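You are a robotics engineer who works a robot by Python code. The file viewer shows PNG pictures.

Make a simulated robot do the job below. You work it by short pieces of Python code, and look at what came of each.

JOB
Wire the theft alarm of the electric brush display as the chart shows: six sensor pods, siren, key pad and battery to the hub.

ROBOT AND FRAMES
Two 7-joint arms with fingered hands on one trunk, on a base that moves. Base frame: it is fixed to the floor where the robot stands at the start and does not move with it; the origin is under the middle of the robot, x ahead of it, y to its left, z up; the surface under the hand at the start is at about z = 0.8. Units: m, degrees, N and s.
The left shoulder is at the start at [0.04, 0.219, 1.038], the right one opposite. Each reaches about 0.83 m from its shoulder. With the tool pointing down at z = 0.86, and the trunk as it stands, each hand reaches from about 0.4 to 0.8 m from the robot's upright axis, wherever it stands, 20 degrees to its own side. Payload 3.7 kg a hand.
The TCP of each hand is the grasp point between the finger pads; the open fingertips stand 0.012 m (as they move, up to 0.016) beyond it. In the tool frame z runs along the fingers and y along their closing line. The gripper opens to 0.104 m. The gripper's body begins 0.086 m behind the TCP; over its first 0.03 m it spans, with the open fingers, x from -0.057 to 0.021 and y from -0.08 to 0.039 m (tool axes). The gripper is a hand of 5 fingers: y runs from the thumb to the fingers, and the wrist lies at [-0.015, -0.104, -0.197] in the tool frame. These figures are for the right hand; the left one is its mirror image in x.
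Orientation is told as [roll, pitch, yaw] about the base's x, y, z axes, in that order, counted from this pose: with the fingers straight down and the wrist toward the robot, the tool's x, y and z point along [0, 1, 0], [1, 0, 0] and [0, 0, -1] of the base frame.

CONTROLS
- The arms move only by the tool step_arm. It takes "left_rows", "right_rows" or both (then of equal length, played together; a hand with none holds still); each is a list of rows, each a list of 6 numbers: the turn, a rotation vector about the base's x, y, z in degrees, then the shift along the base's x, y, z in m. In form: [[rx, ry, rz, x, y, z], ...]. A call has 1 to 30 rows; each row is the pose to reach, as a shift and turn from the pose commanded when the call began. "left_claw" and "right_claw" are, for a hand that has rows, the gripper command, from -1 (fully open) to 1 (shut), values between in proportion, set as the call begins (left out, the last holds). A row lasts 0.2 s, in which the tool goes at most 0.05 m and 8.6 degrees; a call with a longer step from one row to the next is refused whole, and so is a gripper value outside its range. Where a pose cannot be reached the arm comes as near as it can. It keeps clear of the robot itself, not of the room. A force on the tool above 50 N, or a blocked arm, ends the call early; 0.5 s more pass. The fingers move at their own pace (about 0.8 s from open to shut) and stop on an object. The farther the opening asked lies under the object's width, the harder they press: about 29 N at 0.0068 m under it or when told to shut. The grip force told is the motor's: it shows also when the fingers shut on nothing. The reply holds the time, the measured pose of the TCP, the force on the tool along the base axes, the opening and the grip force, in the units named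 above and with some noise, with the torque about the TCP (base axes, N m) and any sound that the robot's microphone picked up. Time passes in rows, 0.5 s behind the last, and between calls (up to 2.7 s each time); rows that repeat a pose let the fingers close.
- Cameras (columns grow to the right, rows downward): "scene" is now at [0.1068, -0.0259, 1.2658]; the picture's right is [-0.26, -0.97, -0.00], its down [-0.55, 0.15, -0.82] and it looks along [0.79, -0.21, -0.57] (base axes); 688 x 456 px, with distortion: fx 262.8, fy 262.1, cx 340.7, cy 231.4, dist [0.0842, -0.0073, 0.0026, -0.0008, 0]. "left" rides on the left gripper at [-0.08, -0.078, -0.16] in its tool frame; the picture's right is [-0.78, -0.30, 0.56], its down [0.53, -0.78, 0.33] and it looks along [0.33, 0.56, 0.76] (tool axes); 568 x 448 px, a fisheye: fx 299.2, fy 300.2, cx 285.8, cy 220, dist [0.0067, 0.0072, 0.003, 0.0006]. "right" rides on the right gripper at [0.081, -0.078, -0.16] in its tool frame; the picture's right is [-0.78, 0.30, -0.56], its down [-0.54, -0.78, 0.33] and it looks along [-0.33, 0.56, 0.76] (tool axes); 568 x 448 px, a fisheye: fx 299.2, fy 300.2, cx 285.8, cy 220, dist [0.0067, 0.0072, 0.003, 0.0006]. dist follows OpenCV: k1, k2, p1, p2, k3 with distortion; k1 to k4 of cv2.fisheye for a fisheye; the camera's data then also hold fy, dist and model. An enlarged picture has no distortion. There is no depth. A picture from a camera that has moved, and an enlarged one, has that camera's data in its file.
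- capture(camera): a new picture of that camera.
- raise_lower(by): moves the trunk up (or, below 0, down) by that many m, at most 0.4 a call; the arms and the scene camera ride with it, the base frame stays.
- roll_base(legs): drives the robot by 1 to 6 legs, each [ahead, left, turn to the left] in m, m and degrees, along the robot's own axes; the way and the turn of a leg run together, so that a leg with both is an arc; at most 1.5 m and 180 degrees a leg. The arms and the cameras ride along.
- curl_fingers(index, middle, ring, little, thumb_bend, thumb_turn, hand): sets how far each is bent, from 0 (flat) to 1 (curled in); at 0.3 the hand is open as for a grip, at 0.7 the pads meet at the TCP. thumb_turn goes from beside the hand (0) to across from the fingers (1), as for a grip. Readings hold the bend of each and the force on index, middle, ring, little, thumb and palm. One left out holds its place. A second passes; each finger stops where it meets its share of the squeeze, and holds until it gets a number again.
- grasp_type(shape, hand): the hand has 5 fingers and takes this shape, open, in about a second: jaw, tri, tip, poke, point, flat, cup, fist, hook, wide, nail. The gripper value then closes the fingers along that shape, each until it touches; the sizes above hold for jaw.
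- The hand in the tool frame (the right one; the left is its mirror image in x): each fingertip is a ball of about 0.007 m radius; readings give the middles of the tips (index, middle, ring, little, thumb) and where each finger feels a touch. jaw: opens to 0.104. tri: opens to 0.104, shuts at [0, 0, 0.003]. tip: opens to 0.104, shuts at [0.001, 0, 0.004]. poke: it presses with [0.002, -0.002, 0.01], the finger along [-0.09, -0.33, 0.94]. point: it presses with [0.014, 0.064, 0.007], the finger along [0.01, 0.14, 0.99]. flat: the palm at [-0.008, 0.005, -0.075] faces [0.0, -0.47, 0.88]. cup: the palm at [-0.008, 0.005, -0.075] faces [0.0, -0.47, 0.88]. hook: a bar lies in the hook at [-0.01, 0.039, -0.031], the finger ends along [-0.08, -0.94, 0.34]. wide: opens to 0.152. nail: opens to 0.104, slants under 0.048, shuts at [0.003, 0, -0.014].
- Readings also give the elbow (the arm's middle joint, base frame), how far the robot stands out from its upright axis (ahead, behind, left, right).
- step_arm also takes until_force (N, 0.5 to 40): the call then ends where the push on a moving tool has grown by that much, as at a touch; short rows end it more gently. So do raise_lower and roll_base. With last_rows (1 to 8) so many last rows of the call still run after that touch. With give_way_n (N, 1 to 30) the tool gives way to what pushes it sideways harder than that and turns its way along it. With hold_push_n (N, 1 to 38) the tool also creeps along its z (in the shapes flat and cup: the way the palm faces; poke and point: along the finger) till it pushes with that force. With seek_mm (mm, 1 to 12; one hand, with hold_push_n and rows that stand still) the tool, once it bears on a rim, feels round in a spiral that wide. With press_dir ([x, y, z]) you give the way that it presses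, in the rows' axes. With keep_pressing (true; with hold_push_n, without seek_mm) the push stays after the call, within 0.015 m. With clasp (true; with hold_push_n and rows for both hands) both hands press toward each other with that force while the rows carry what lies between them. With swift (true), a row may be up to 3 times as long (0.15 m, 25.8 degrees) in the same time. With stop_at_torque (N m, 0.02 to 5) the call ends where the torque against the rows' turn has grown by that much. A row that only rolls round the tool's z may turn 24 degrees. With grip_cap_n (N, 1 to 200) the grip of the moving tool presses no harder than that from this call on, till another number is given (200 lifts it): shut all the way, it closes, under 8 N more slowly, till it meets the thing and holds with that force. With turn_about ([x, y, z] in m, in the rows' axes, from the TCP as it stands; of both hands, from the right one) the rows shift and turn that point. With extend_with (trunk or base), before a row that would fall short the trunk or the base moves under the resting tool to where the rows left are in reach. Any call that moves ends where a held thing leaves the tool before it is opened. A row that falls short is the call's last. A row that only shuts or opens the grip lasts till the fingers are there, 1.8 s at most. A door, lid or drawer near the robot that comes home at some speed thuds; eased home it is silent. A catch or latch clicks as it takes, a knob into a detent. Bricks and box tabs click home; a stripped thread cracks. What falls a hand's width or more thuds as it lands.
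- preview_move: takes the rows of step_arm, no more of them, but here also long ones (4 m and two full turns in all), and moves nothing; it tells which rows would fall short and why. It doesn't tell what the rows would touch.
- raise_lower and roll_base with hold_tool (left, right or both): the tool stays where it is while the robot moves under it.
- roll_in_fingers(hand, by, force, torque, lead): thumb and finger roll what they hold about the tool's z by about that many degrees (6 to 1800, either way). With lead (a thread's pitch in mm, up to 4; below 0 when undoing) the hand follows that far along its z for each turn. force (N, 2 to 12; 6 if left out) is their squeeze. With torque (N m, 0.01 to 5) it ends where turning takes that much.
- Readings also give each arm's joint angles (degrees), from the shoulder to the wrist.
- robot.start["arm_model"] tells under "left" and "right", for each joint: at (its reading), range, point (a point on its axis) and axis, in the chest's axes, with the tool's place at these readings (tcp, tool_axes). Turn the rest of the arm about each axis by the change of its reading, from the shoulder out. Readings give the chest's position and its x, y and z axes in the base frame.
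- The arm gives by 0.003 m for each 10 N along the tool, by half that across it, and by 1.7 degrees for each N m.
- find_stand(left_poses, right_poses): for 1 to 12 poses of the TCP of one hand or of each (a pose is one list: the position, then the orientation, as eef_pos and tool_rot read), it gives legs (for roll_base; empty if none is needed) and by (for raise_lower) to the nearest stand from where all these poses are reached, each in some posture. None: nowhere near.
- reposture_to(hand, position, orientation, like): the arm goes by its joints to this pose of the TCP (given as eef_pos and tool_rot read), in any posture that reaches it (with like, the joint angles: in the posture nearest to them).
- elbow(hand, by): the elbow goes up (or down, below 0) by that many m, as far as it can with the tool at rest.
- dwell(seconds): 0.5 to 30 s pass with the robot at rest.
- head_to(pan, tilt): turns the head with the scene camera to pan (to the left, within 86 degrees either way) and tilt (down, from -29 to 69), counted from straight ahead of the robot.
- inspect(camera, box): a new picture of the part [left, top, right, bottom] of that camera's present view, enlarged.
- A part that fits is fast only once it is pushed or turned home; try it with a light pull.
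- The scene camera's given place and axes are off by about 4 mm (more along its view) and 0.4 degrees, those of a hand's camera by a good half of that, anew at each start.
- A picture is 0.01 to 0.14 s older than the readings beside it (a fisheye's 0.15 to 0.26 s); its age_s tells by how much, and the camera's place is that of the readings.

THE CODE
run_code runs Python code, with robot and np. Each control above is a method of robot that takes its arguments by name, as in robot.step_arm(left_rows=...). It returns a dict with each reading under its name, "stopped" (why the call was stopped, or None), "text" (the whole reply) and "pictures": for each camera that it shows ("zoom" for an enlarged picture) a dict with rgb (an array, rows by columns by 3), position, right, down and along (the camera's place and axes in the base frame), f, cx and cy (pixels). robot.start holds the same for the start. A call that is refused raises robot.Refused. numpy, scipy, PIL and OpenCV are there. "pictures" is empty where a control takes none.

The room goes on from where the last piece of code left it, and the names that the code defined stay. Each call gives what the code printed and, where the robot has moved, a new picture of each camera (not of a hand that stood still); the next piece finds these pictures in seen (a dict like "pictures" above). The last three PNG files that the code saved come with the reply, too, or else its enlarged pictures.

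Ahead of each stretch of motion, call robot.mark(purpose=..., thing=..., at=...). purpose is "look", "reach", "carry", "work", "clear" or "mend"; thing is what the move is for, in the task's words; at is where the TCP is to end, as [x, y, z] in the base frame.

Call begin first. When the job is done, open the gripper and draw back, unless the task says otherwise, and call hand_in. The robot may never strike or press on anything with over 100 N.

Request:
begin()

```text
The code runs in /workdir/runs/start0.
time_s: 0.0
left_eef_pos: [0.419, -0.0754, 1.1514]
left_tool_rot: [0.1, 0.0, 0.0]
left_force: [-0.1, -0.2, -0.2]
left_moment: [-0.02, 0.02, -0.03]
left_gripper_width: 0.1036
left_grip_force: 0.1
left_shape: jaw
left_bend: [0.3, 0.3, 0.3, 0.3, 0.3, 0.97]
left_finger forces: [0.0, 0.0, 0.1, 0.1, 0.1, 0.0]
left_fingertips: [[-0.0067, 0.0582, 0.0028], [0.0116, 0.0588, 0.0039], [0.028, 0.0597, 0.0002], [0.0421, 0.0565, -0.019], [-0.0004, -0.0588, 0.0013]]
left_joint angles: [126.3, 1.5, -72.8, 77.8, 85.6, -106.6, 75.7]
left_elbow: [0.2935, 0.207, 1.2308]
right_eef_pos: [0.3433, -0.3856, 1.0781]
right_tool_rot: [0.1, 0.0, 0.0]
right_force: [-0.2, 0.0, 0.6]
right_moment: [-0.02, -0.02, 0.02]
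right_gripper_width: 0.1036
right_grip_force: 0.0
right_shape: jaw
right_bend: [0.3, 0.3, 0.3, 0.3, 0.3, 0.97]
right_finger forces: [0.0, 0.0, 0.1, 0.1, 0.0, 0.1]
right_fingertips: [[0.0066, 0.0583, 0.0031], [-0.0113, 0.0594, 0.0037], [-0.0279, 0.0583, -0.0001], [-0.0423, 0.0567, -0.0184], [-0.0002, -0.059, 0.0021]]
right_joint angles: [23.4, 103.5, 19.0, 115.9, 103.9, -88.7, 29.5]
right_elbow: [0.0247, -0.5242, 1.1185]
trunk travel left (down, up): [-0.275, 0.196]
robot x, y, heading: [-0.0002, 0.0024, -0.0]
stands out: [0.495, 0.41, 0.277, 0.601]
chest position: [0.0003, -0.0021, 1.0375]
chest axes: [[1.0, 0.0, -0.0005], [0.0, 1.0, 0.0022], [0.0005, -0.0022, 1.0]]
head pan, tilt: [-15.0, 34.7]
at 0 s; pictures: scene, right, left
```

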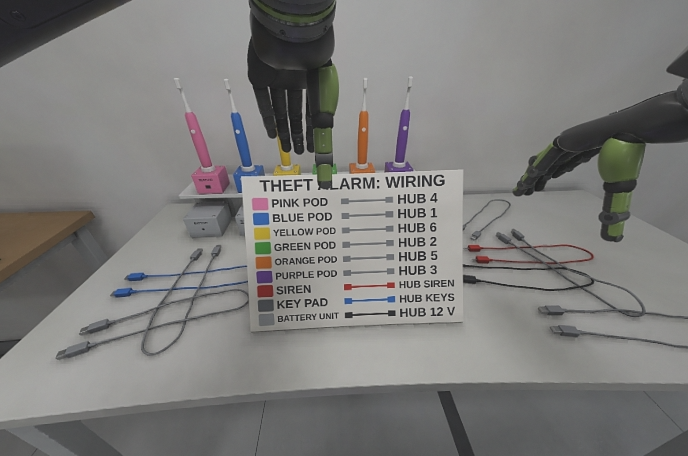

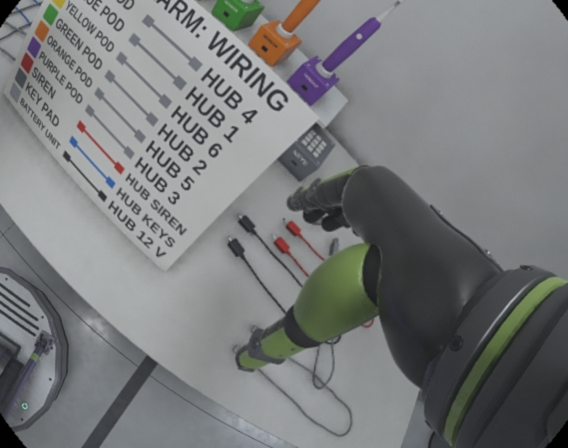

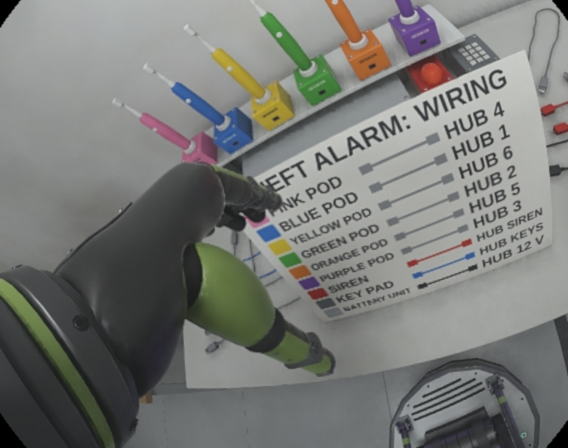

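```python
import numpy as np, cv2, json
from PIL import Image
print(robot.start.keys())
for k,v in robot.start['pictures'].items():
    print(k,{a:(b if a!='rgb' else b.shape) for a,b in v.items()})
print(robot.start['arm_model'])
r=robot.inspect(camera='scene',box=[230,150,480,340])
r=robot.inspect(camera='scene',box=[30,170,280,380])
r=robot.inspect(camera='scene',box=[440,170,688,380])
```

```text
dict_keys(['stopped', 'text', 'time_s', 'left_eef_pos', 'left_tool_rot', 'left_force', 'left_moment', 'left_gripper_width', 'left_grip_force', 'left_shape', 'left_bend', 'left_finger forces', 'left_fingertips', 'left_joint angles', 'left_elbow', 'right_eef_pos', 'right_tool_rot', 'right_force', 'right_moment', 'right_gripper_width', 'right_grip_force', 'right_shape', 'right_bend', 'right_finger forces', 'right_fingertips', 'right_joint angles', 'right_elbow', 'trunk travel left (down, up)', 'robot x, y, heading', 'stands out', 'chest position', 'chest axes', 'head pan, tilt', 'pictures', 'arm_model'])
scene {'position': array([ 0.1068, -0.0259,  1.2658]), 'right': array([-0.2591, -0.9659, -0.002 ]), 'down': array([-0.5504,  0.1494, -0.8215]), 'along': array([ 0.7937, -0.2117, -0.5703]), 'f': 262.8, 'cx': 340.7, 'cy': 231.4, 'fy': 262.1, 'dist': array([ 0.0842, -0.0073,  0.0026, -0.0008,  0.    ]), 'model': 'radial', 'age_s': 0.107, 'rgb': (456, 688, 3)}
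right {'position': array([ 0.2654, -0.3063,  1.2385]), 'right': array([ 0.2975, -0.7764,  0.5556]), 'down': array([-0.7763, -0.5355, -0.3325]), 'along': array([ 0.5557, -0.3324, -0.7621]), 'f': 299.2, 'cx': 285.8, 'cy': 220.0, 'fy': 300.2, 'dist': array([0.0067, 0.0072, 0.003 , 0.0006]), 'model': 'fisheye', 'age_s': 0.22, 'rgb': (448, 568, 3)}
left {'position': array([ 0.3398, -0.1575,  1.3113]), 'right': array([-0.2979, -0.7758, -0.5562]), 'down': array([-0.7764,  0.5359, -0.3318]), 'along': array([ 0.5554,  0.333 , -0.7619]), 'f': 299.2, 'cx': 285.8, 'cy': 220.0, 'fy': 300.2, 'dist': array([0.0067, 0.0072, 0.003 , 0.0006]), 'model': 'fisheye', 'age_s': 0.207, 'rgb': (448, 568, 3)}
{'left': {'at': [126.28, 1.48, -72.79, 77.84, 85.56, -106.59, 75.65], 'range': [[-66.0, 170.0], [-23.0, 147.0], [-147.0, 147.0], [2.0, 144.0], [-164.0, 164.0], [-115.0, 115.0], [-172.0, 172.0]], 'point': [[0.0395, 0.1529, 0.0003], [0.0395, 0.2215, 0.0001], [0.1162, 0.2241, 0.0564], [0.292, 0.211, 0.193], [0.31, 0.1287, 0.2385], [0.3136, -0.0559, 0.313], [0.3467, -0.0561, 0.2691]], 'axis': [[0.0, -1.0, 0.0022], [-0.5921, 0.0018, 0.8059], [-0.8056, -0.0272, -0.5918], [0.5718, -0.2976, -0.7646], [-0.0178, 0.9272, -0.3742], [-0.7735, -0.2499, -0.5824], [-0.6021, 0.0027, 0.7984]], 'slides': [False, False, False, False, False, False, False], 'tcp': [0.4181, -0.0716, 0.1159], 'tool_axes': [[-0.0001, 1.0, -0.0035], [1.0, 0.0001, 0.0003], [0.0003, -0.0035, -1.0]]}, 'right': {'at': [23.36, 103.48, 18.97, 115.93, 103.88, -88.69, 29.53], 'range': [[-66.0, 170.0], [-23.0, 147.0], [-147.0, 147.0], [2.0, 144.0], [-164.0, 164.0], [-115.0, 115.0], [-172.0, 172.0]], 'point': [[0.0395, -0.1483, 0.0009], [0.0395, -0.2168, 0.0011], [0.0307, -0.3093, 0.0217], [0.025, -0.5236, 0.083], [0.0962, -0.4941, 0.1399], [0.2372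, -0.3956, 0.2402], [0.2704, -0.3958, 0.1963]], 'axis': [[0.0, -1.0, 0.0022], [-0.9178, -0.0009, -0.3969], [-0.0925, -0.972, 0.2161], [-0.6634, 0.2221, 0.7146], [0.7083, 0.4944, 0.5039], [0.3935, -0.8691, 0.2997], [0.6021, -0.0027, -0.7984]], 'slides': [False, False, False, False, False, False, False], 'tcp': [0.3418, -0.3813, 0.0429], 'tool_axes': [[0.0, 1.0, -0.0034], [1.0, 0.0, 0.0004], [0.0004, -0.0034, -1.0]]}}
at 0 s; pictures: 002_zoom.png, 003_zoom.png, 004_zoom.png
```

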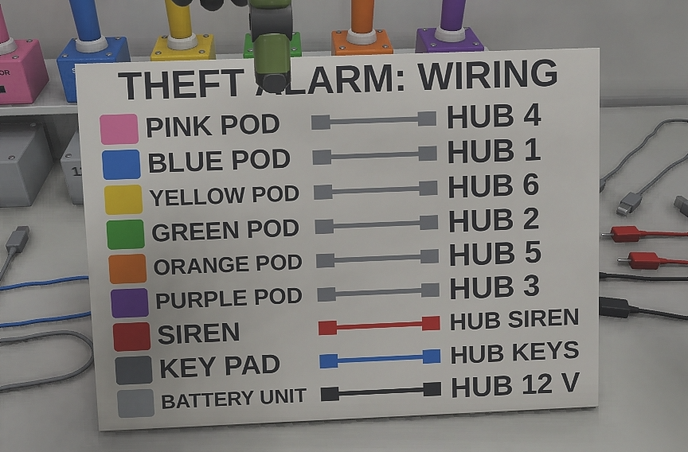

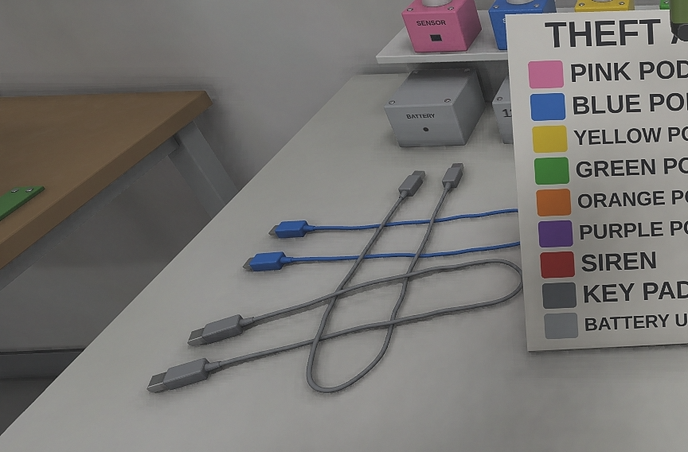

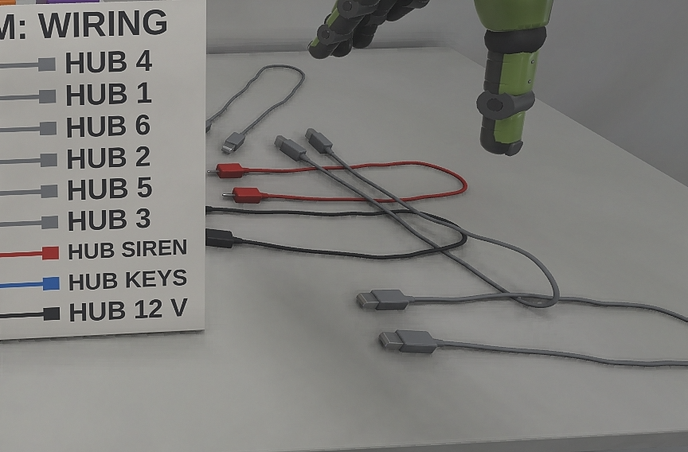

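```python
r=robot.inspect(camera='left',box=[170,0,568,260])
r=robot.inspect(camera='right',box=[130,0,430,300])
r=robot.inspect(camera='left',box=[380,0,568,190])
```

```text
at 0 s; pictures: 005_zoom.png, 006_zoom.png, 007_zoom.png
```

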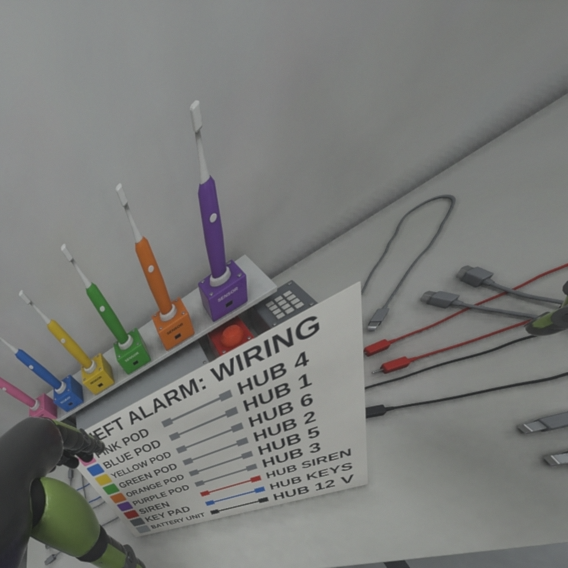

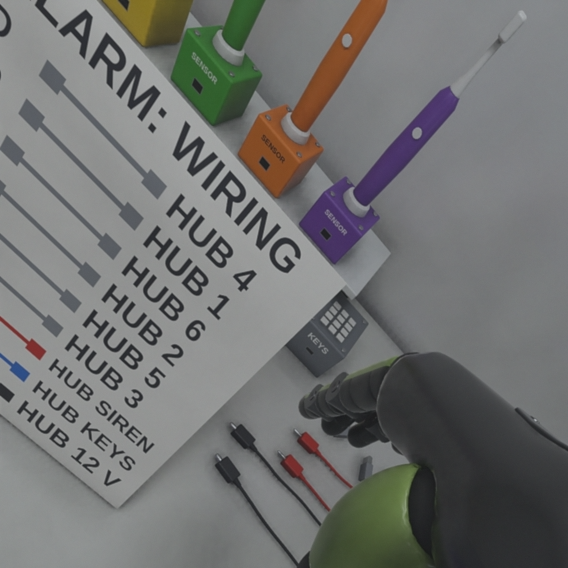

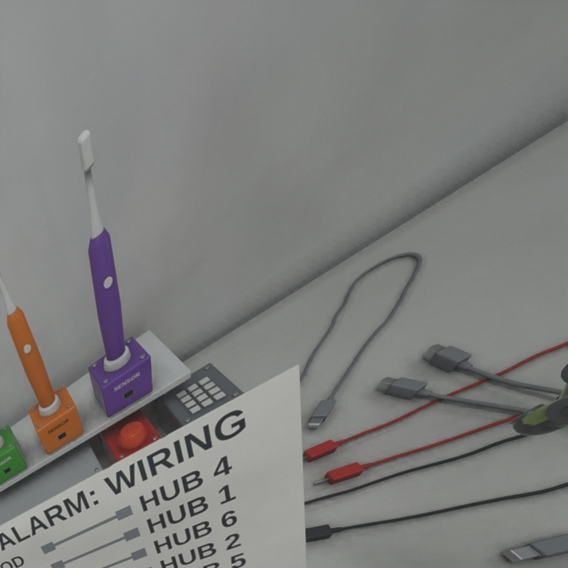

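```python
from scipy.spatial.transform import Rotation as Rot
from scipy.optimize import least_squares
np.set_printoptions(precision=4,suppress=True,linewidth=160)
def camR(p): return np.array([p['right'],p['down'],p['along']]).T
def ray(p,u,v):
    f=p['f']; fy=p.get('fy',f)
    K=np.array([[f,0,p['cx']],[0,fy,p['cy']],[0,0,1.]])
    pt=np.array([[[u,v]]],float)
    m=p.get('model')
    if m=='fisheye':
        x=(u-p['cx'])/f; y=(v-p['cy'])/fy
        td=np.hypot(x,y); k=p['dist']; t=td
        for _ in range(20):
            t=td/(1+k[0]*t**2+k[1]*t**4+k[2]*t**6+k[3]*t**8)
        d=np.array([x/td*np.sin(t),y/td*np.sin(t),np.cos(t)]) if td>1e-9 else np.array([0,0,1.])
    elif m=='radial' and 'dist' in p:
        q=cv2.undistortPointsIter(pt,K,np.array(p['dist'],float),None,None,(3,100,1e-9))[0,0]
        d=np.array([q[0],q[1],1.])
    else:
        d=np.array([(u-p['cx'])/f,(v-p['cy'])/fy,1.])
    d=camR(p)@d
    return np.array(p['position'],float),d/np.linalg.norm(d)
def proj(p,X):
    X=np.atleast_2d(np.array(X,float))
    c=(X-p['position'])@camR(p)
    f=p['f']; fy=p.get('fy',f); m=p.get('model')
    if m=='fisheye':
        r=np.hypot(c[:,0],c[:,1]); t=np.arctan2(r,c[:,2]); k=p['dist']
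        td=t*(1+k[0]*t**2+k[1]*t**4+k[2]*t**6+k[3]*t**8)
        x=c[:,0]/np.maximum(r,1e-12)*td; y=c[:,1]/np.maximum(r,1e-12)*td
    else:
        x=c[:,0]/c[:,2]; y=c[:,1]/c[:,2]
        if m=='radial' and 'dist' in p:
            k1,k2,p1,p2,k3=p['dist']; r2=x*x+y*y; s=1+k1*r2+k2*r2*r2+k3*r2**3
            x,y=x*s+2*p1*x*y+p2*(r2+2*x*x), y*s+p1*(r2+2*y*y)+2*p2*x*y
    return np.stack([x*f+p['cx'],y*fy+p['cy']],1).squeeze()
def onz(p,u,v,z):
    o,d=ray(p,u,v); return o+d*(z-o[2])/d[2]
def onplane(p,u,v,P,n):
    o,d=ray(p,u,v); n=np.array(n,float); return o+d*((np.array(P)-o)@n)/(d@n)
def tri(*obs):
    A=np.zeros((3,3));b=np.zeros(3);rs=[]
    for p,u,v in obs:
        o,d=ray(p,u,v); M=np.eye(3)-np.outer(d,d); A+=M; b+=M@o; rs.append((o,M))
    X=np.linalg.solve(A,b)
    return X,np.array([np.linalg.norm(M@(X-o)) for o,M in rs])
S0=robot.start['pictures']
s,l,r_=S0['scene'],S0['left'],S0['right']
print('chart TR',tri((s,463,169),(l,526,51),(r_,318,117)))
print('chart BR',tri((s,463,322),(l,551,246),(r_,166,270)))
print('chart BL',tri((s,250,332),(l,329,321),(r_,4,93)))
print('purple port',tri((l,423,44),(r_,302,90)))
print('pink port',onz(s,208,187,0.9))
print('black plug',tri((s,470,279),(l,557,170),(r_,235,247)))
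print('red plug',tri((s,482,259),(l,560,128),(r_,281,244)))
z=robot.inspect(camera='scene',box=[160,70,440,250])
print({a:(b if a!='rgb' else b.shape) for a,b in z['pictures']['zoom'].items()})
```

```text
chart TR (array([ 0.5141, -0.3721,  1.0735]), array([0.0018, 0.0017, 0.0014]))
chart BR (array([ 0.3767, -0.3453,  0.8096]), array([0.0062, 0.0039, 0.0064]))
chart BL (array([0.4658, 0.0618, 0.8017]), array([0.0027, 0.0048, 0.0036]))
purple port (array([ 0.7678, -0.3775,  0.9302]), array([0.0026, 0.0026]))
pink port [0.9635 0.1773 0.9   ]
black plug (array([ 0.4635, -0.4251,  0.826 ]), array([0.0052, 0.0028, 0.005 ]))
red plug (array([ 0.5187, -0.4983,  0.8222]), array([0.0065, 0.0035, 0.0032]))
{'position': array([ 0.1068, -0.0259,  1.2658]), 'right': array([-0.2591, -0.9659, -0.002 ]), 'down': array([-0.5504,  0.1494, -0.8215]), 'along': array([ 0.7937, -0.2117, -0.5703]), 'f': 664.0, 'cx': 439.8, 'cy': 401.8, 'age_s': 0.107, 'rgb': (452, 688, 3)}
at 0 s; pictures: 008_zoom.png
```

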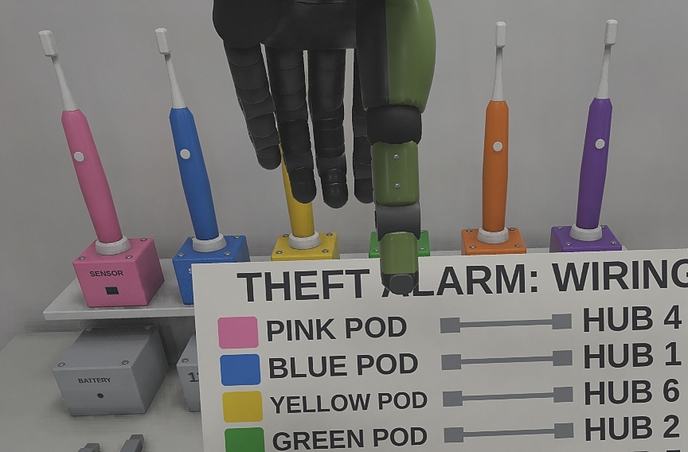

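```python
import os
def save(p,name,scale=1):
    im=Image.fromarray(np.asarray(p['rgb']).astype('uint8'))
    if scale!=1: im=im.resize((int(im.width*scale),int(im.height*scale)),Image.LANCZOS)
    im.save(name)
robot.mark(purpose='look',thing='leads and table',at=[0.343,-0.386,1.078])
r=robot.head_to(pan=-55,tilt=40)
pR=robot.capture(camera='scene')['pictures']['scene']; save(pR,'a1.png',1.5)
r=robot.head_to(pan=28,tilt=40)
pL=robot.capture(camera='scene')['pictures']['scene']; save(pL,'a2.png',1.5)
print(r['text'])
```

```text
time_s: 3.4
left_eef_pos: [0.4188, -0.0754, 1.1516]
left_tool_rot: [0.1, 0.1, 0.0]
left_force: [0.2, 0.2, -0.1]
left_moment: [0.01, -0.03, -0.04]
left_gripper_width: 0.1036
left_grip_force: 0.0
left_shape: jaw
left_bend: [0.3, 0.3, 0.3, 0.3, 0.3, 0.97]
left_finger forces: [0.0, 0.0, 0.0, 0.1, 0.1, 0.1]
left_fingertips: [[-0.0067, 0.0582, 0.0028], [0.0116, 0.0588, 0.0039], [0.028, 0.0597, 0.0002], [0.0421, 0.0565, -0.019], [-0.0004, -0.0588, 0.0013]]
left_joint angles: [126.3, 1.4, -72.8, 77.8, 85.6, -106.6, 75.6]
left_elbow: [0.2927, 0.208, 1.2306]
right_eef_pos: [0.343, -0.3856, 1.0779]
right_tool_rot: [0.1, 0.0, 0.0]
right_force: [-0.1, 0.4, -0.7]
right_moment: [0.01, 0.01, 0.03]
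right_gripper_width: 0.1036
right_grip_force: 0.0
right_shape: jaw
right_bend: [0.3, 0.3, 0.3, 0.3, 0.3, 0.97]
right_finger forces: [0.0, 0.1, 0.1, 0.1, 0.0, 0.1]
right_fingertips: [[0.0066, 0.0583, 0.0031], [-0.0113, 0.0594, 0.0037], [-0.0279, 0.0583, -0.0001], [-0.0423, 0.0567, -0.0184], [-0.0002, -0.059, 0.0021]]
right_joint angles: [23.5, 103.3, 18.9, 116.0, 103.9, -88.8, 29.6]
right_elbow: [0.0275, -0.5278, 1.1156]
trunk travel left (down, up): [-0.275, 0.196]
robot x, y, heading: [-0.0002, 0.0024, -0.0]
stands out: [0.495, 0.41, 0.277, 0.601]
chest position: [0.0002, -0.0021, 1.0375]
chest axes: [[1.0, 0.0, -0.0004], [0.0, 1.0, 0.0022], [0.0004, -0.0022, 1.0]]
head pan, tilt: [27.9, 40.1]
at 3 s; pictures: scene, a1.png, a2.png
```

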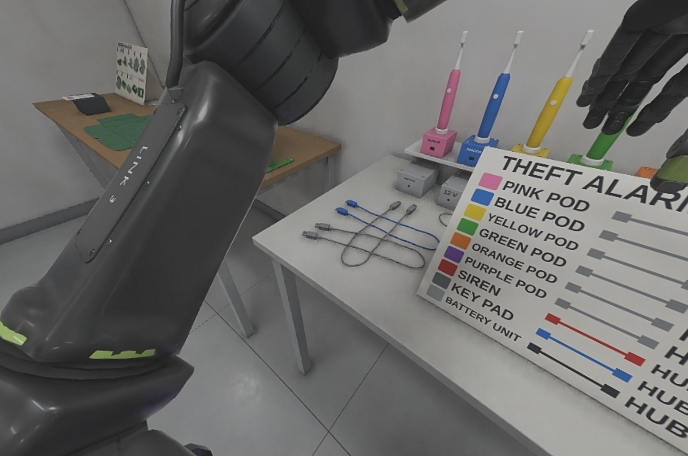

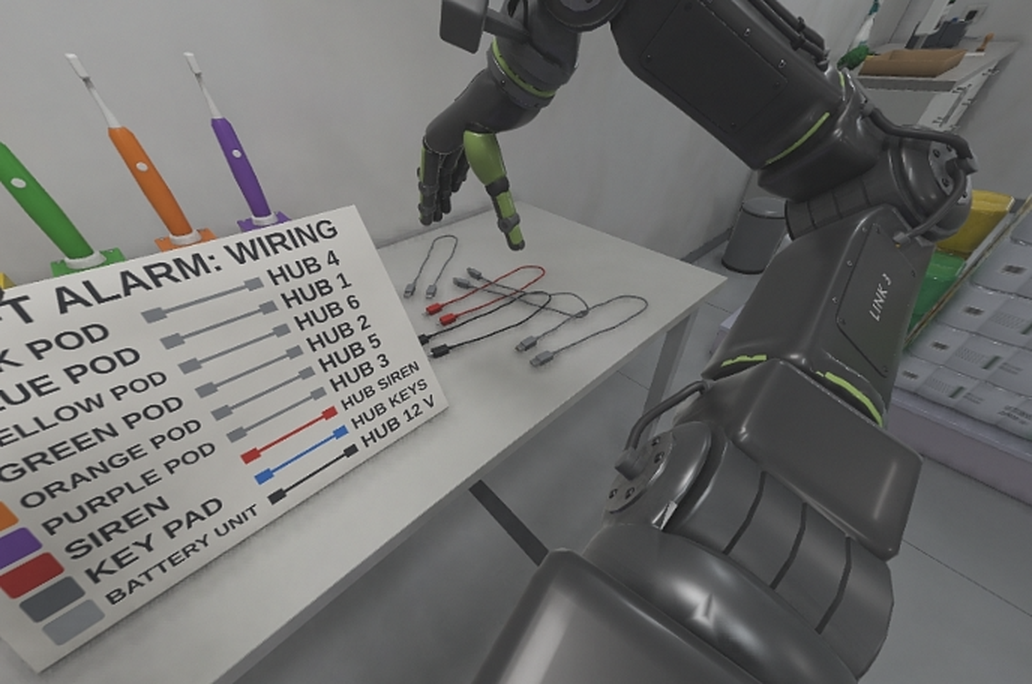

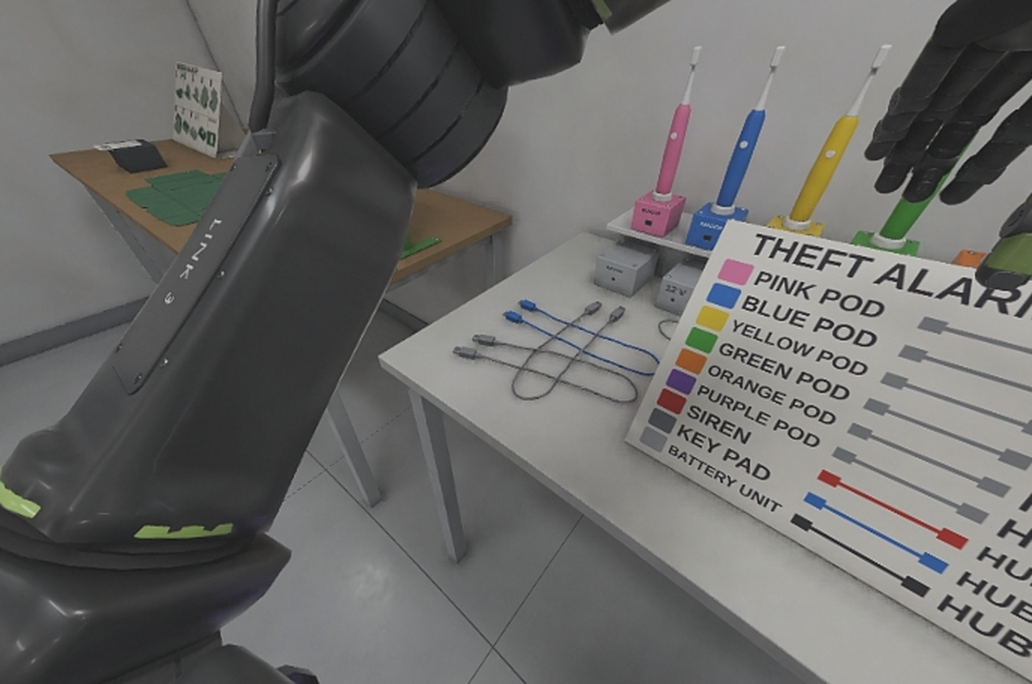

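```python
FL=onz(pL,379/1.5,358/1.5,0.8); BL=onz(pL,585/1.5,232/1.5,0.8)
FR=onz(pR,727/1.5,279/1.5,0.8); BR=onz(pR,527/1.5,203/1.5,0.8)
print(FL,BL,FR,BR)
e=(FL-FR); print(np.linalg.norm(e),np.degrees(np.arctan2(e[1],e[0]))-90)
def ortho(p,x0,x1,y0,y1,z=0.8,res=0.001,yaw=0,org=(0,0)):
    xs=np.arange(x1,x0,-res); ys=np.arange(y1,y0,-res)
    X,Y=np.meshgrid(xs,ys,indexing='ij')
    c,s_=np.cos(np.radians(yaw)),np.sin(np.radians(yaw))
    P=np.stack([org[0]+c*X-s_*Y,org[1]+s_*X+c*Y,np.full_like(X,z)],-1).reshape(-1,3)
    uv=proj(p,P).reshape(X.shape+(2,)).astype('float32')
    front=((P-p['position'])@p['along']).reshape(X.shape)>0.02
    im=cv2.remap(np.asarray(p['rgb']).astype('uint8'),uv[...,0],uv[...,1],cv2.INTER_CUBIC)
    im[~front]=0
    return im
yaw0=np.degrees(np.arctan2(e[1],e[0]))-90
Image.fromarray(np.vstack([ortho(p,0.2,1.1,-1.0,0.8,res=0.002,yaw=yaw0) for p in (s,)]+[np.hstack([ortho(pL,0.2,1.1,0,0.8,res=0.002,yaw=yaw0),ortho(pR,0.2,1.1,-1.0,0,res=0.002,yaw=yaw0)])])).save('a1.png')
z=robot.inspect(camera='scene',box=[380,130,500,240])
```

```text
[0.4452 0.4819 0.8   ] [1.1054 0.3436 0.8   ] [ 0.1244 -0.9792  0.8   ] [ 0.7399 -1.1196  0.8   ]
1.495843139222697 -12.383461114416036
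at 3 s; pictures: a1.png
```

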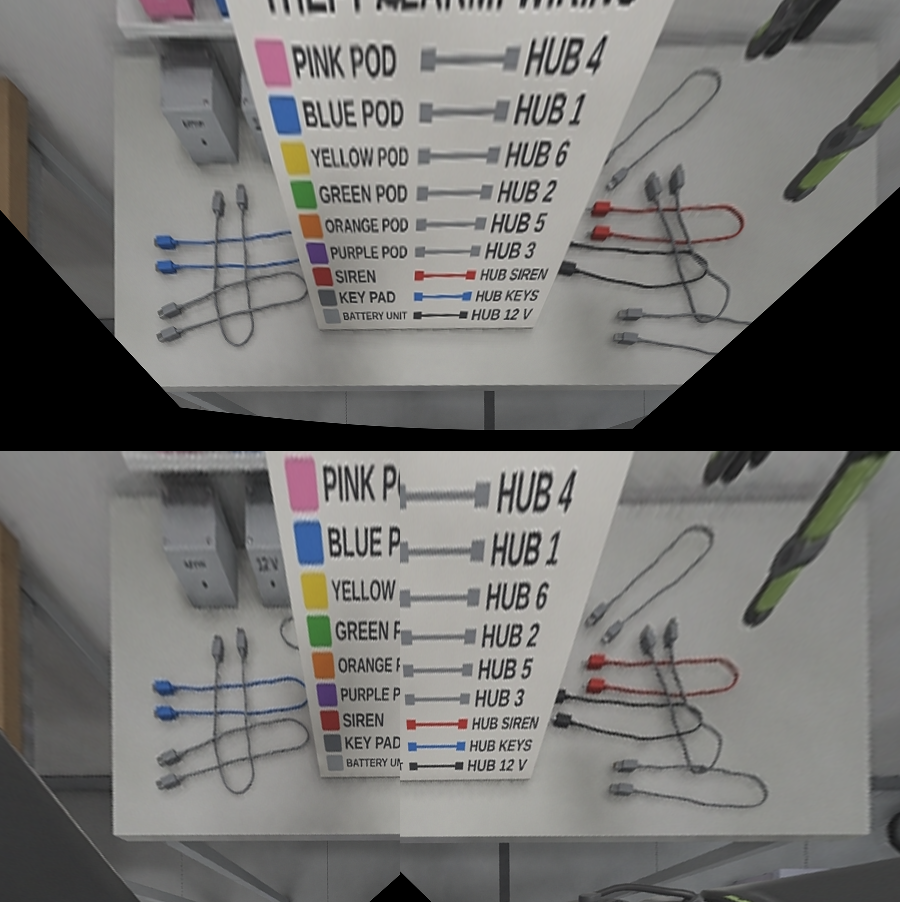

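```python
YAW=-12.4
def Rz(a): return Rot.from_euler('z',a,degrees=True).as_matrix()
def Ry(a): return Rot.from_euler('y',a,degrees=True).as_matrix()
def Rx(a): return Rot.from_euler('x',a,degrees=True).as_matrix()
R0=np.array([[0,1,0],[1,0,0],[0,0,-1.]]).T
def T2B(p): return Rz(YAW)@np.array(p,float)
def B2T(p): return Rz(-YAW)@np.array(p,float)
def rpy2R(rpy): return Rot.from_euler('xyz',rpy,degrees=True).as_matrix()@R0
def R2rpy(R): return Rot.from_matrix(R@R0.T).as_euler('xyz',degrees=True)
ST={'r':r}
def upd(r):
    if 'left_eef_pos' in r: ST['r']=r
    return r
def pose(h):
    r=ST['r']; return np.array(r[h+'_eef_pos'],float),rpy2R(r[h+'_tool_rot'])
def brief(h=None):
    r=ST['r']
    for k in ([h] if h else ['left','right']):
        p,R=pose(k)
        print(k,'T',B2T(p),'rpyT',R2rpy(Rz(-YAW)@R).round(1),'F',B2T(r[k+'_force']).round(1),'w',r[k+'_gripper_width'],'g',r[k+'_grip_force'],'ff',r[k+'_finger forces'],'\n   q',r[k+'_joint angles'],'elbowT',B2T(r[k+'_elbow']).round(3))
    print('stopped',r['stopped'],'t',r['time_s'], [ln for ln in r['text'].split('\n') if ('sound' in ln.lower() or 'hear' in ln.lower() or 'short' in ln.lower() or 'click' in ln.lower())])
def path_rows(p0,Ra,wps,v=0.04,w=7.0,ease=True,nmin=2):
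    # wps: list of (p,R) in base frame; rounded polyline, eased
    Ps=[p0]+[np.array(a,float) for a,b in wps]; Rs=[Ra]+[b for a,b in wps]
    L=[max(np.linalg.norm(Ps[i+1]-Ps[i])/v,np.degrees(Rot.from_matrix(Rs[i+1]@Rs[i].T).magnitude())/w,1e-6) for i in range(len(wps))]
    cum=np.concatenate([[0],np.cumsum(L)]); tot=cum[-1]
    n=max(nmin,int(np.ceil(tot+(1.5 if ease else 0))))
    if ease and n>=4:
        wts=np.ones(n); wts[0]=0.5; wts[-1]=0.35; wts[-2]=0.75
    else: wts=np.ones(n)
    ss=np.cumsum(wts)/wts.sum()*tot
    out=[]
    for t in ss:
        i=min(np.searchsorted(cum,t-1e-9)-1,len(wps)-1); i=max(i,0); a=np.clip((t-cum[i])/L[i],0,1)
        p=Ps[i]+(Ps[i+1]-Ps[i])*a
        R=Rot.from_rotvec(Rot.from_matrix(Rs[i+1]@Rs[i].T).as_rotvec()*a).as_matrix()@Rs[i]
        out.append((p,R))
    return out
def torows(ps,p0,Ra):
    return [list(map(float,np.r_[Rot.from_matrix(R@Ra.T).as_rotvec(degrees=True),p-p0])) for p,R in ps]
def TP(p,rpy): return (T2B(p),Rz(YAW)@rpy2R(rpy))
h='left'; p0,Ra=pose(h)
tgt=TP([0.70,0.10,1.19],[0,0,0])
rows=torows(path_rows(p0,Ra,[tgt]),p0,Ra)
print(robot.preview_move(left_rows=rows)['text'])
robot.mark(purpose='look',thing='hub behind the chart',at=list(tgt[0]))
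r=upd(robot.step_arm(left_rows=rows)); brief()
r2=upd(robot.head_to(pan=-12,tilt=35))
```

```text
left hand would fall short: row 6, 7, 8, 9 (row 6: the arm is stretched; short by 0.036 m and 2.0 degrees; no clear posture reaches the last pose from here; it does with the base 0.1 m ahead and 0.0 to the left and the trunk moved by 0.15; with extend_with the robot looks for a place from which the rows are in reach)
left fingertips at the last pose, as now bent (base frame): [[0.76, -0.071, 1.188], [0.765, -0.055, 1.187], [0.769, -0.038, 1.191], [0.77, -0.023, 1.21], [0.647, -0.04, 1.189]]
left T [0.587  0.065  1.1731] rpyT [-0.1 -0.1  5.4] F [-0.2 -0.1  0.3] w 0.1036 g 0.1 ff [0.0, 0.0, 0.0, 0.1, 0.0, 0.1] 
   q [126.0, -17.1, -83.1, 15.2, 86.7, -88.7, 26.6] elbowT [0.249 0.166 1.216]
right T [ 0.4181 -0.3027  1.0778] rpyT [ 0.1  0.1 12.4] F [-0.3 -0.6  0.2] w 0.1036 g 0.0 ff [0.1, 0.0, 0.0, 0.1, 0.0, 0.0] 
   q [23.4, 103.5, 19.0, 116.0, 103.9, -88.8, 29.6] elbowT [ 0.138 -0.507  1.118]
stopped None t 5.3 ['left hand out of reach, approached as far as the arm can: row 6 (row 6: the arm is stretched; short by 0.04 m and 2.0 degrees)']
at 7 s; pictures: scene, left
```

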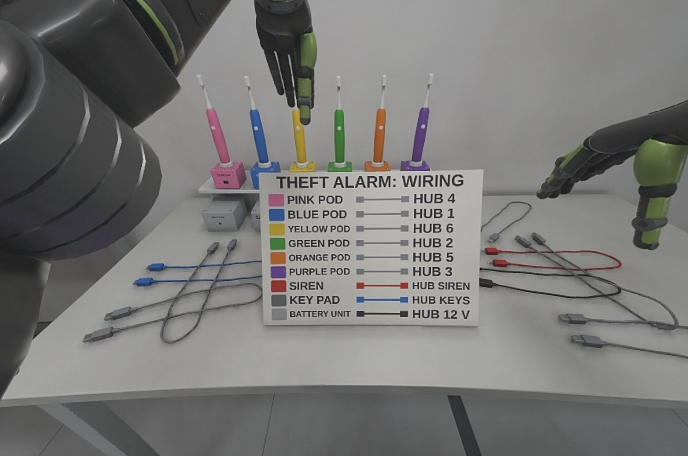

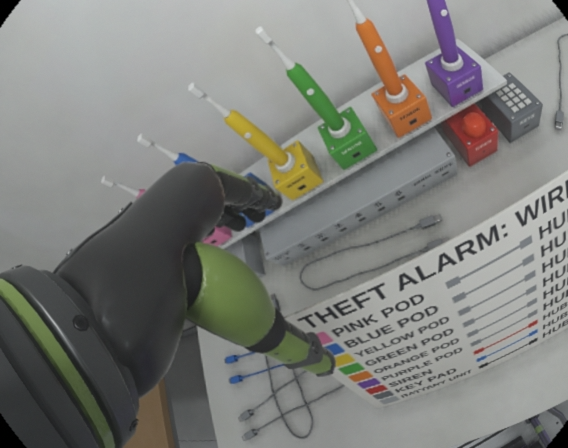

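```python
L1=seen['left']; S1=seen['scene']
zs=[]
for b in ([250,110,480,300],[400,40,568,200],[240,190,380,330]):
    zs.append(robot.inspect(camera='left',box=b)['pictures']['zoom'])
```

```text
at 7 s; pictures: 019_zoom.png, 020_zoom.png, 021_zoom.png
```

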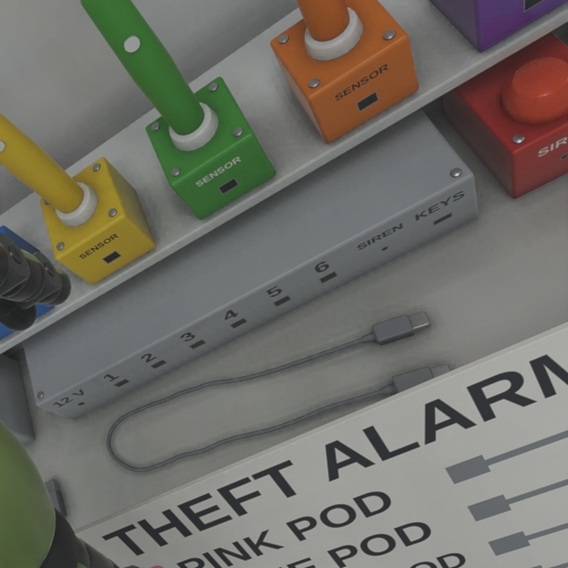

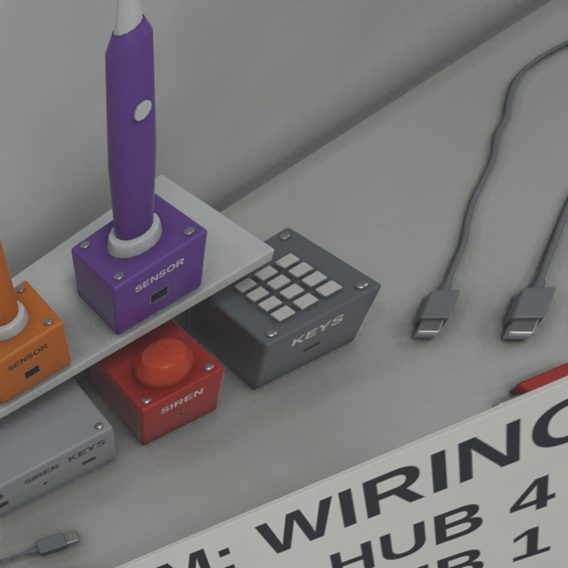

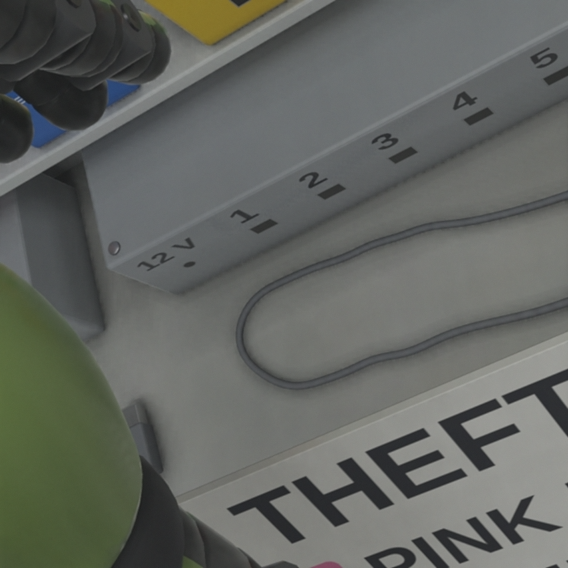

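```python
za,zb,zc=zs
a=onz(zc,182,294,0.8); b=onz(za,480,216,0.8); print('hub bottom',B2T(a),B2T(b))
nX=T2B([1,0,0])
for nm,(u,v) in dict(V12=(81,404),h1=(122,383),h2=(158,364),h3=(197,344),h4=(238,323),h5=(282,301),h6=(328,278),sir=(385,248),keys=(443,218),topR=(473,176),topL=(36,402)).items():
    print(nm,B2T(onplane(za,u,v,(a+b)/2,nX)))
sb=onz(zb,141,445,0.8); print('siren bl',B2T(sb),B2T(onz(zb,216,409,0.8)),'port',B2T(onplane(zb,181,413,sb,nX)))
kb=onz(zb,257,390,0.8); print('key bl',B2T(kb),B2T(onz(zb,354,339,0.8)),'port',B2T(onplane(zb,311,348,kb,nX)))
print('purple',[B2T(x) if i==0 else x for i,x in enumerate(tri((zb,159,295),(r_,302,90),(l,423,44)))])
print('shelf corner',[B2T(x) if i==0 else x for i,x in enumerate(tri((zb,273,249),(r_,349,100)))])
print('chart TR',B2T([0.5141,-0.3721,1.0735]),'BR',B2T(onz(S1,479,326,0.8)),'BL',B2T(onz(S1,264,325,0.8)))
print('sixth',B2T(onz(za,393,329,0.805)),B2T(onz(za,412,379,0.805)),B2T(onz(zc,240,335,0.802)))
z1=robot.inspect(camera='scene',box=[180,140,280,240])['pictures']['zoom']
z2=robot.inspect(camera='scene',box=[240,280,320,340])['pictures']['zoom']
z3=robot.inspect(camera='scene',box=[440,270,520,340])['pictures']['zoom']
```

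```text
hub bottom [0.7769 0.2757 0.8   ] [ 0.7788 -0.134   0.8   ]
V12 [0.7778 0.2519 0.827 ]
h1 [0.7778 0.2015 0.8271]
h2 [0.7778 0.1591 0.8282]
h3 [0.7778 0.1163 0.8283]
h4 [0.7778 0.0738 0.8283]
h5 [0.7778 0.0311 0.8274]
h6 [ 0.7778 -0.0111  0.8265]
sir [ 0.7778 -0.0606  0.8279]
keys [ 0.7778 -0.1071  0.8284]
topR [ 0.7778 -0.1323  0.8661]
topL [0.7778 0.2742 0.8742]
siren bl [ 0.7803 -0.1588  0.8   ] [ 0.7786 -0.2278  0.8   ] port [ 0.7803 -0.1961  0.8235]
key bl [ 0.7771 -0.262   0.8   ] [ 0.7793 -0.339   0.8   ] port [ 0.7771 -0.2995  0.8271]
purple [array([ 0.8351, -0.205 ,  0.9288]), array([0.003 , 0.0042, 0.0011])]
shelf corner [array([ 0.7839, -0.2596,  0.9949]), array([0.0197, 0.0197])]
chart TR [ 0.582  -0.253   1.0735] BR [ 0.4457 -0.2697  0.8   ] BL [0.4424 0.1604 0.8   ]
sixth [ 0.7203 -0.035   0.805 ] [ 0.6764 -0.0284  0.805 ] [0.7379 0.2452 0.802 ]
at 7 s; pictures: 022_zoom.png, 023_zoom.png, 024_zoom.png
```

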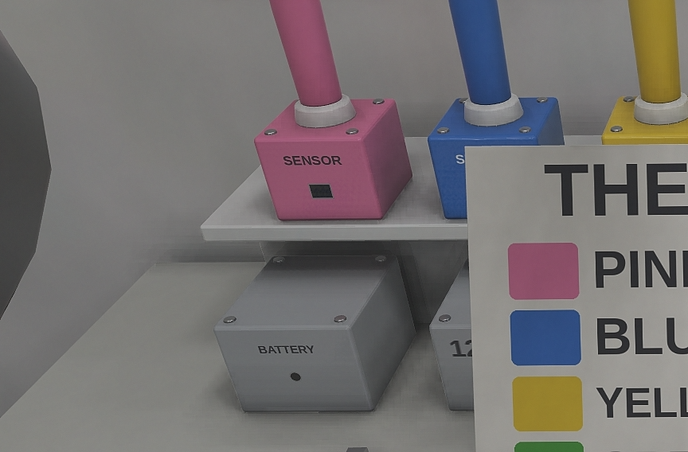

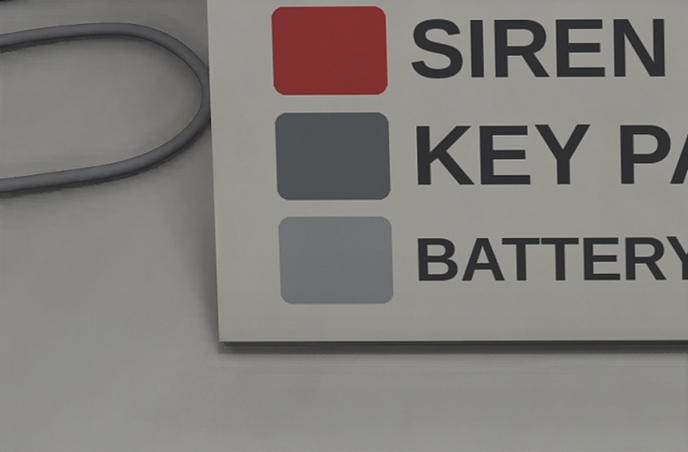

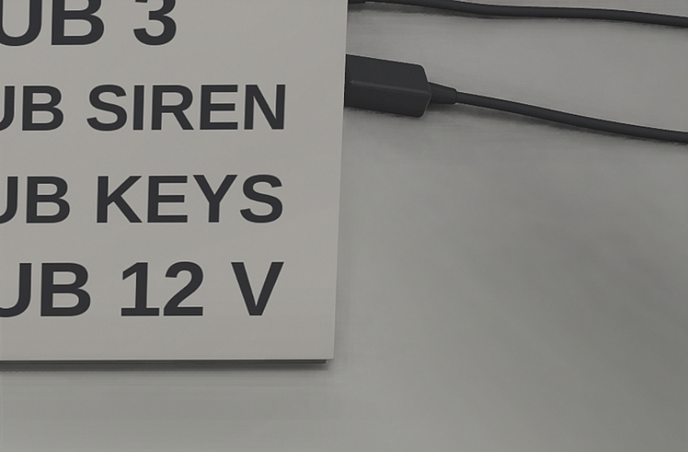

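```python
robot.mark(purpose='look',thing='table edge',at=list(pose('left')[0]))
upd(robot.head_to(pan=-5,tilt=69))
pD=robot.capture(camera='scene')['pictures']['scene']; print(pD['position'])
print(onz(l,470,362,0.25),onz(l,470,362,0.35),onz(l,480,405,0.45))
```

```text
[ 0.0772 -0.0079  1.2212]
[ 0.2377 -0.1172  0.25  ] [ 0.2473 -0.121   0.35  ] [ 0.1366 -0.1034  0.45  ]
at 8 s; pictures: scene
```

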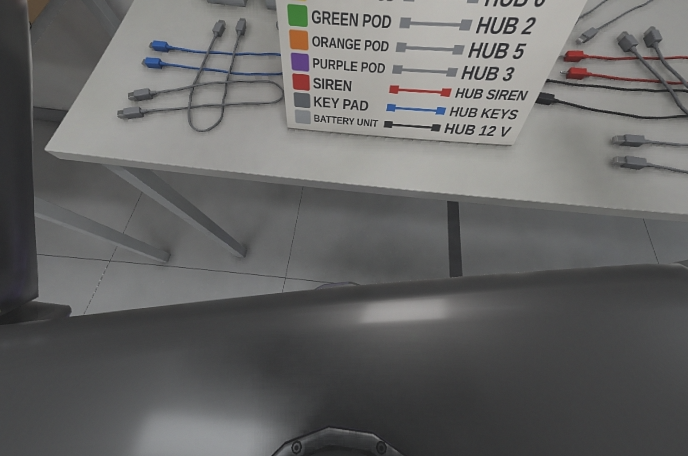

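```python
upd(robot.head_to(pan=0,tilt=42))
robot.mark(purpose='reach',thing='working stand before the hub',at=list(T2B([0.707,-0.033,1.173])))
r=upd(robot.roll_base(legs=[[0.123,0.016,-12.4]])); brief(); print(r['robot x, y, heading'],B2T(list(r['robot x, y, heading'][:2])+[0]),r['stands out'])
```

```text
left T [ 0.71   -0.0359  1.1729] rpyT [ 0.   0.  -7.4] F [-1.1  0.3  0.2] w 0.1036 g 0.0 ff [0.0, 0.0, 0.1, 0.0, 0.0, 0.0] 
   q [126.0, -17.1, -83.1, 15.2, 86.7, -88.7, 26.6] elbowT [0.4   0.134 1.216]
right T [ 0.4651 -0.3581  1.0765] rpyT [ 0.   0.2 -0.2] F [ 0.5  0.2 -0.1] w 0.1036 g 0.1 ff [0.0, 0.0, 0.0, 0.0, 0.1, 0.0] 
   q [23.4, 103.5, 19.0, 116.0, 103.9, -88.7, 29.6] elbowT [ 0.149 -0.498  1.12 ]
stopped None t 11.2 []
[0.1262, 0.0006, -12.6] [0.1231 0.0277 0.    ] [0.666, 0.409, 0.284, 0.601]
at 11 s; pictures: scene, right, left
```

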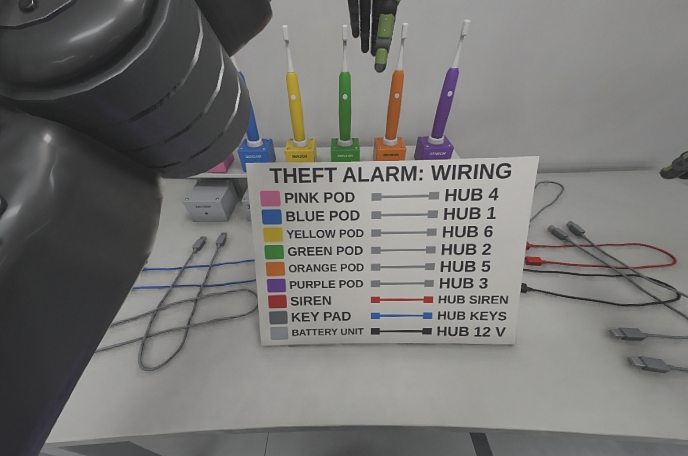

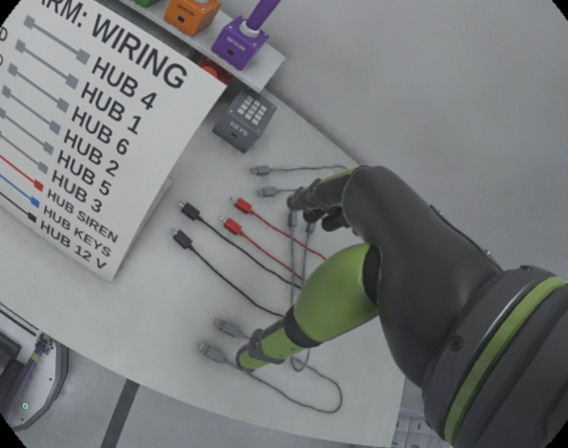

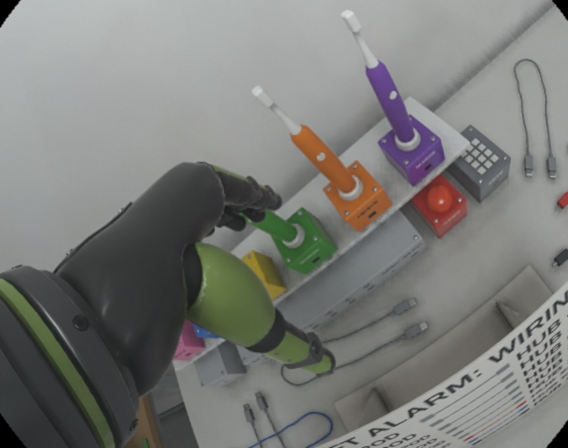

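```python
L2=seen['left']; S2=seen['scene']; R2=seen['right']
zd=robot.inspect(camera='left',box=[440,240,568,368])['pictures']['zoom']
ze=robot.inspect(camera='left',box=[320,340,440,448])['pictures']['zoom']
zf=robot.inspect(camera='right',box=[80,160,220,300])['pictures']['zoom']
print(B2T(onz(L2,531,265,0.804)),B2T(onz(L2,335,402,0.804)))
```

```text
[ 0.6358 -0.2553  0.804 ] [0.6357 0.1627 0.804 ]
at 11 s; pictures: 031_zoom.png, 032_zoom.png, 033_zoom.png
```

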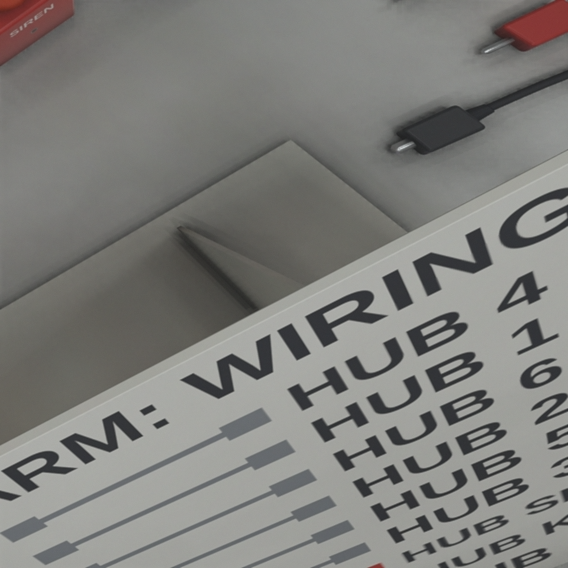

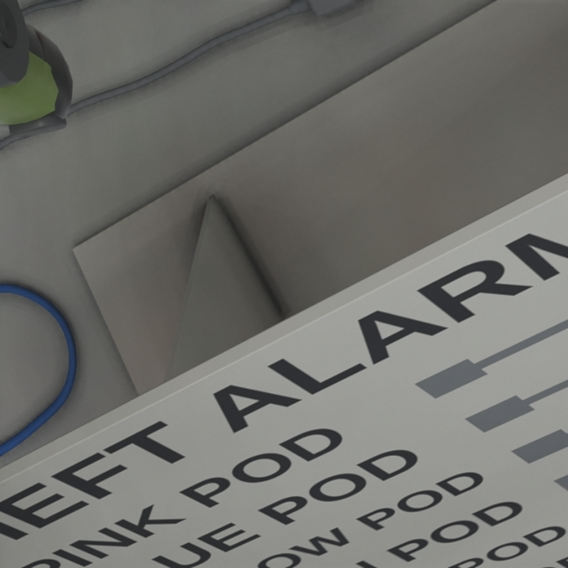

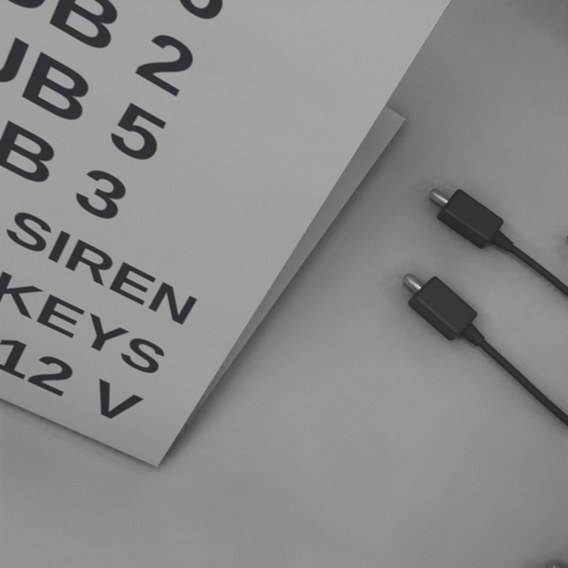

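```python
def zoom(cam,u,v,hw,hh=None):
    W,H=(688,456) if cam=='scene' else (568,448)
    hh=hh or hw
    b=[int(max(0,u-hw)),int(max(0,v-hh)),int(min(W,u+hw)),int(min(H,v+hh))]
    return robot.inspect(camera=cam,box=b)['pictures']['zoom']
def sheet(ps,name,cols=2,size=None):
    ims=[np.asarray(p['rgb'] if isinstance(p,dict) else p).astype('uint8') for p in ps]
    h=max(i.shape[0] for i in ims); w=max(i.shape[1] for i in ims)
    rows=int(np.ceil(len(ims)/cols)); out=np.zeros((rows*h,cols*w,3),'uint8')
    for k,i in enumerate(ims): out[(k//cols)*h:(k//cols)*h+i.shape[0],(k%cols)*w:(k%cols)*w+i.shape[1]]=i
    Image.fromarray(out).save(name)
def bright(p,g=1.6):
    a=np.asarray(p['rgb'] if isinstance(p,dict) else p).astype(float)
    lo,hi=np.percentile(a,0.2),np.percentile(a,99.9)
    return (255*np.clip((a-lo)/(hi-lo),0,1)**0.8).astype('uint8')
A=[zoom('right',215,340,35),zoom('right',210,225,48),zoom('left',410,318,30),zoom('left',540,168,28)]
sheet([bright(a) for a in A],'a1.png')
Bz=[zoom('scene',345,152,30,20),zoom('scene',640,350,45,30),zoom('scene',210,243,30,20),zoom('scene',562,232,30,20)]
sheet([bright(a) for a in Bz],'a2.png')
```

```text
at 11 s; pictures: a1.png, a2.png
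```

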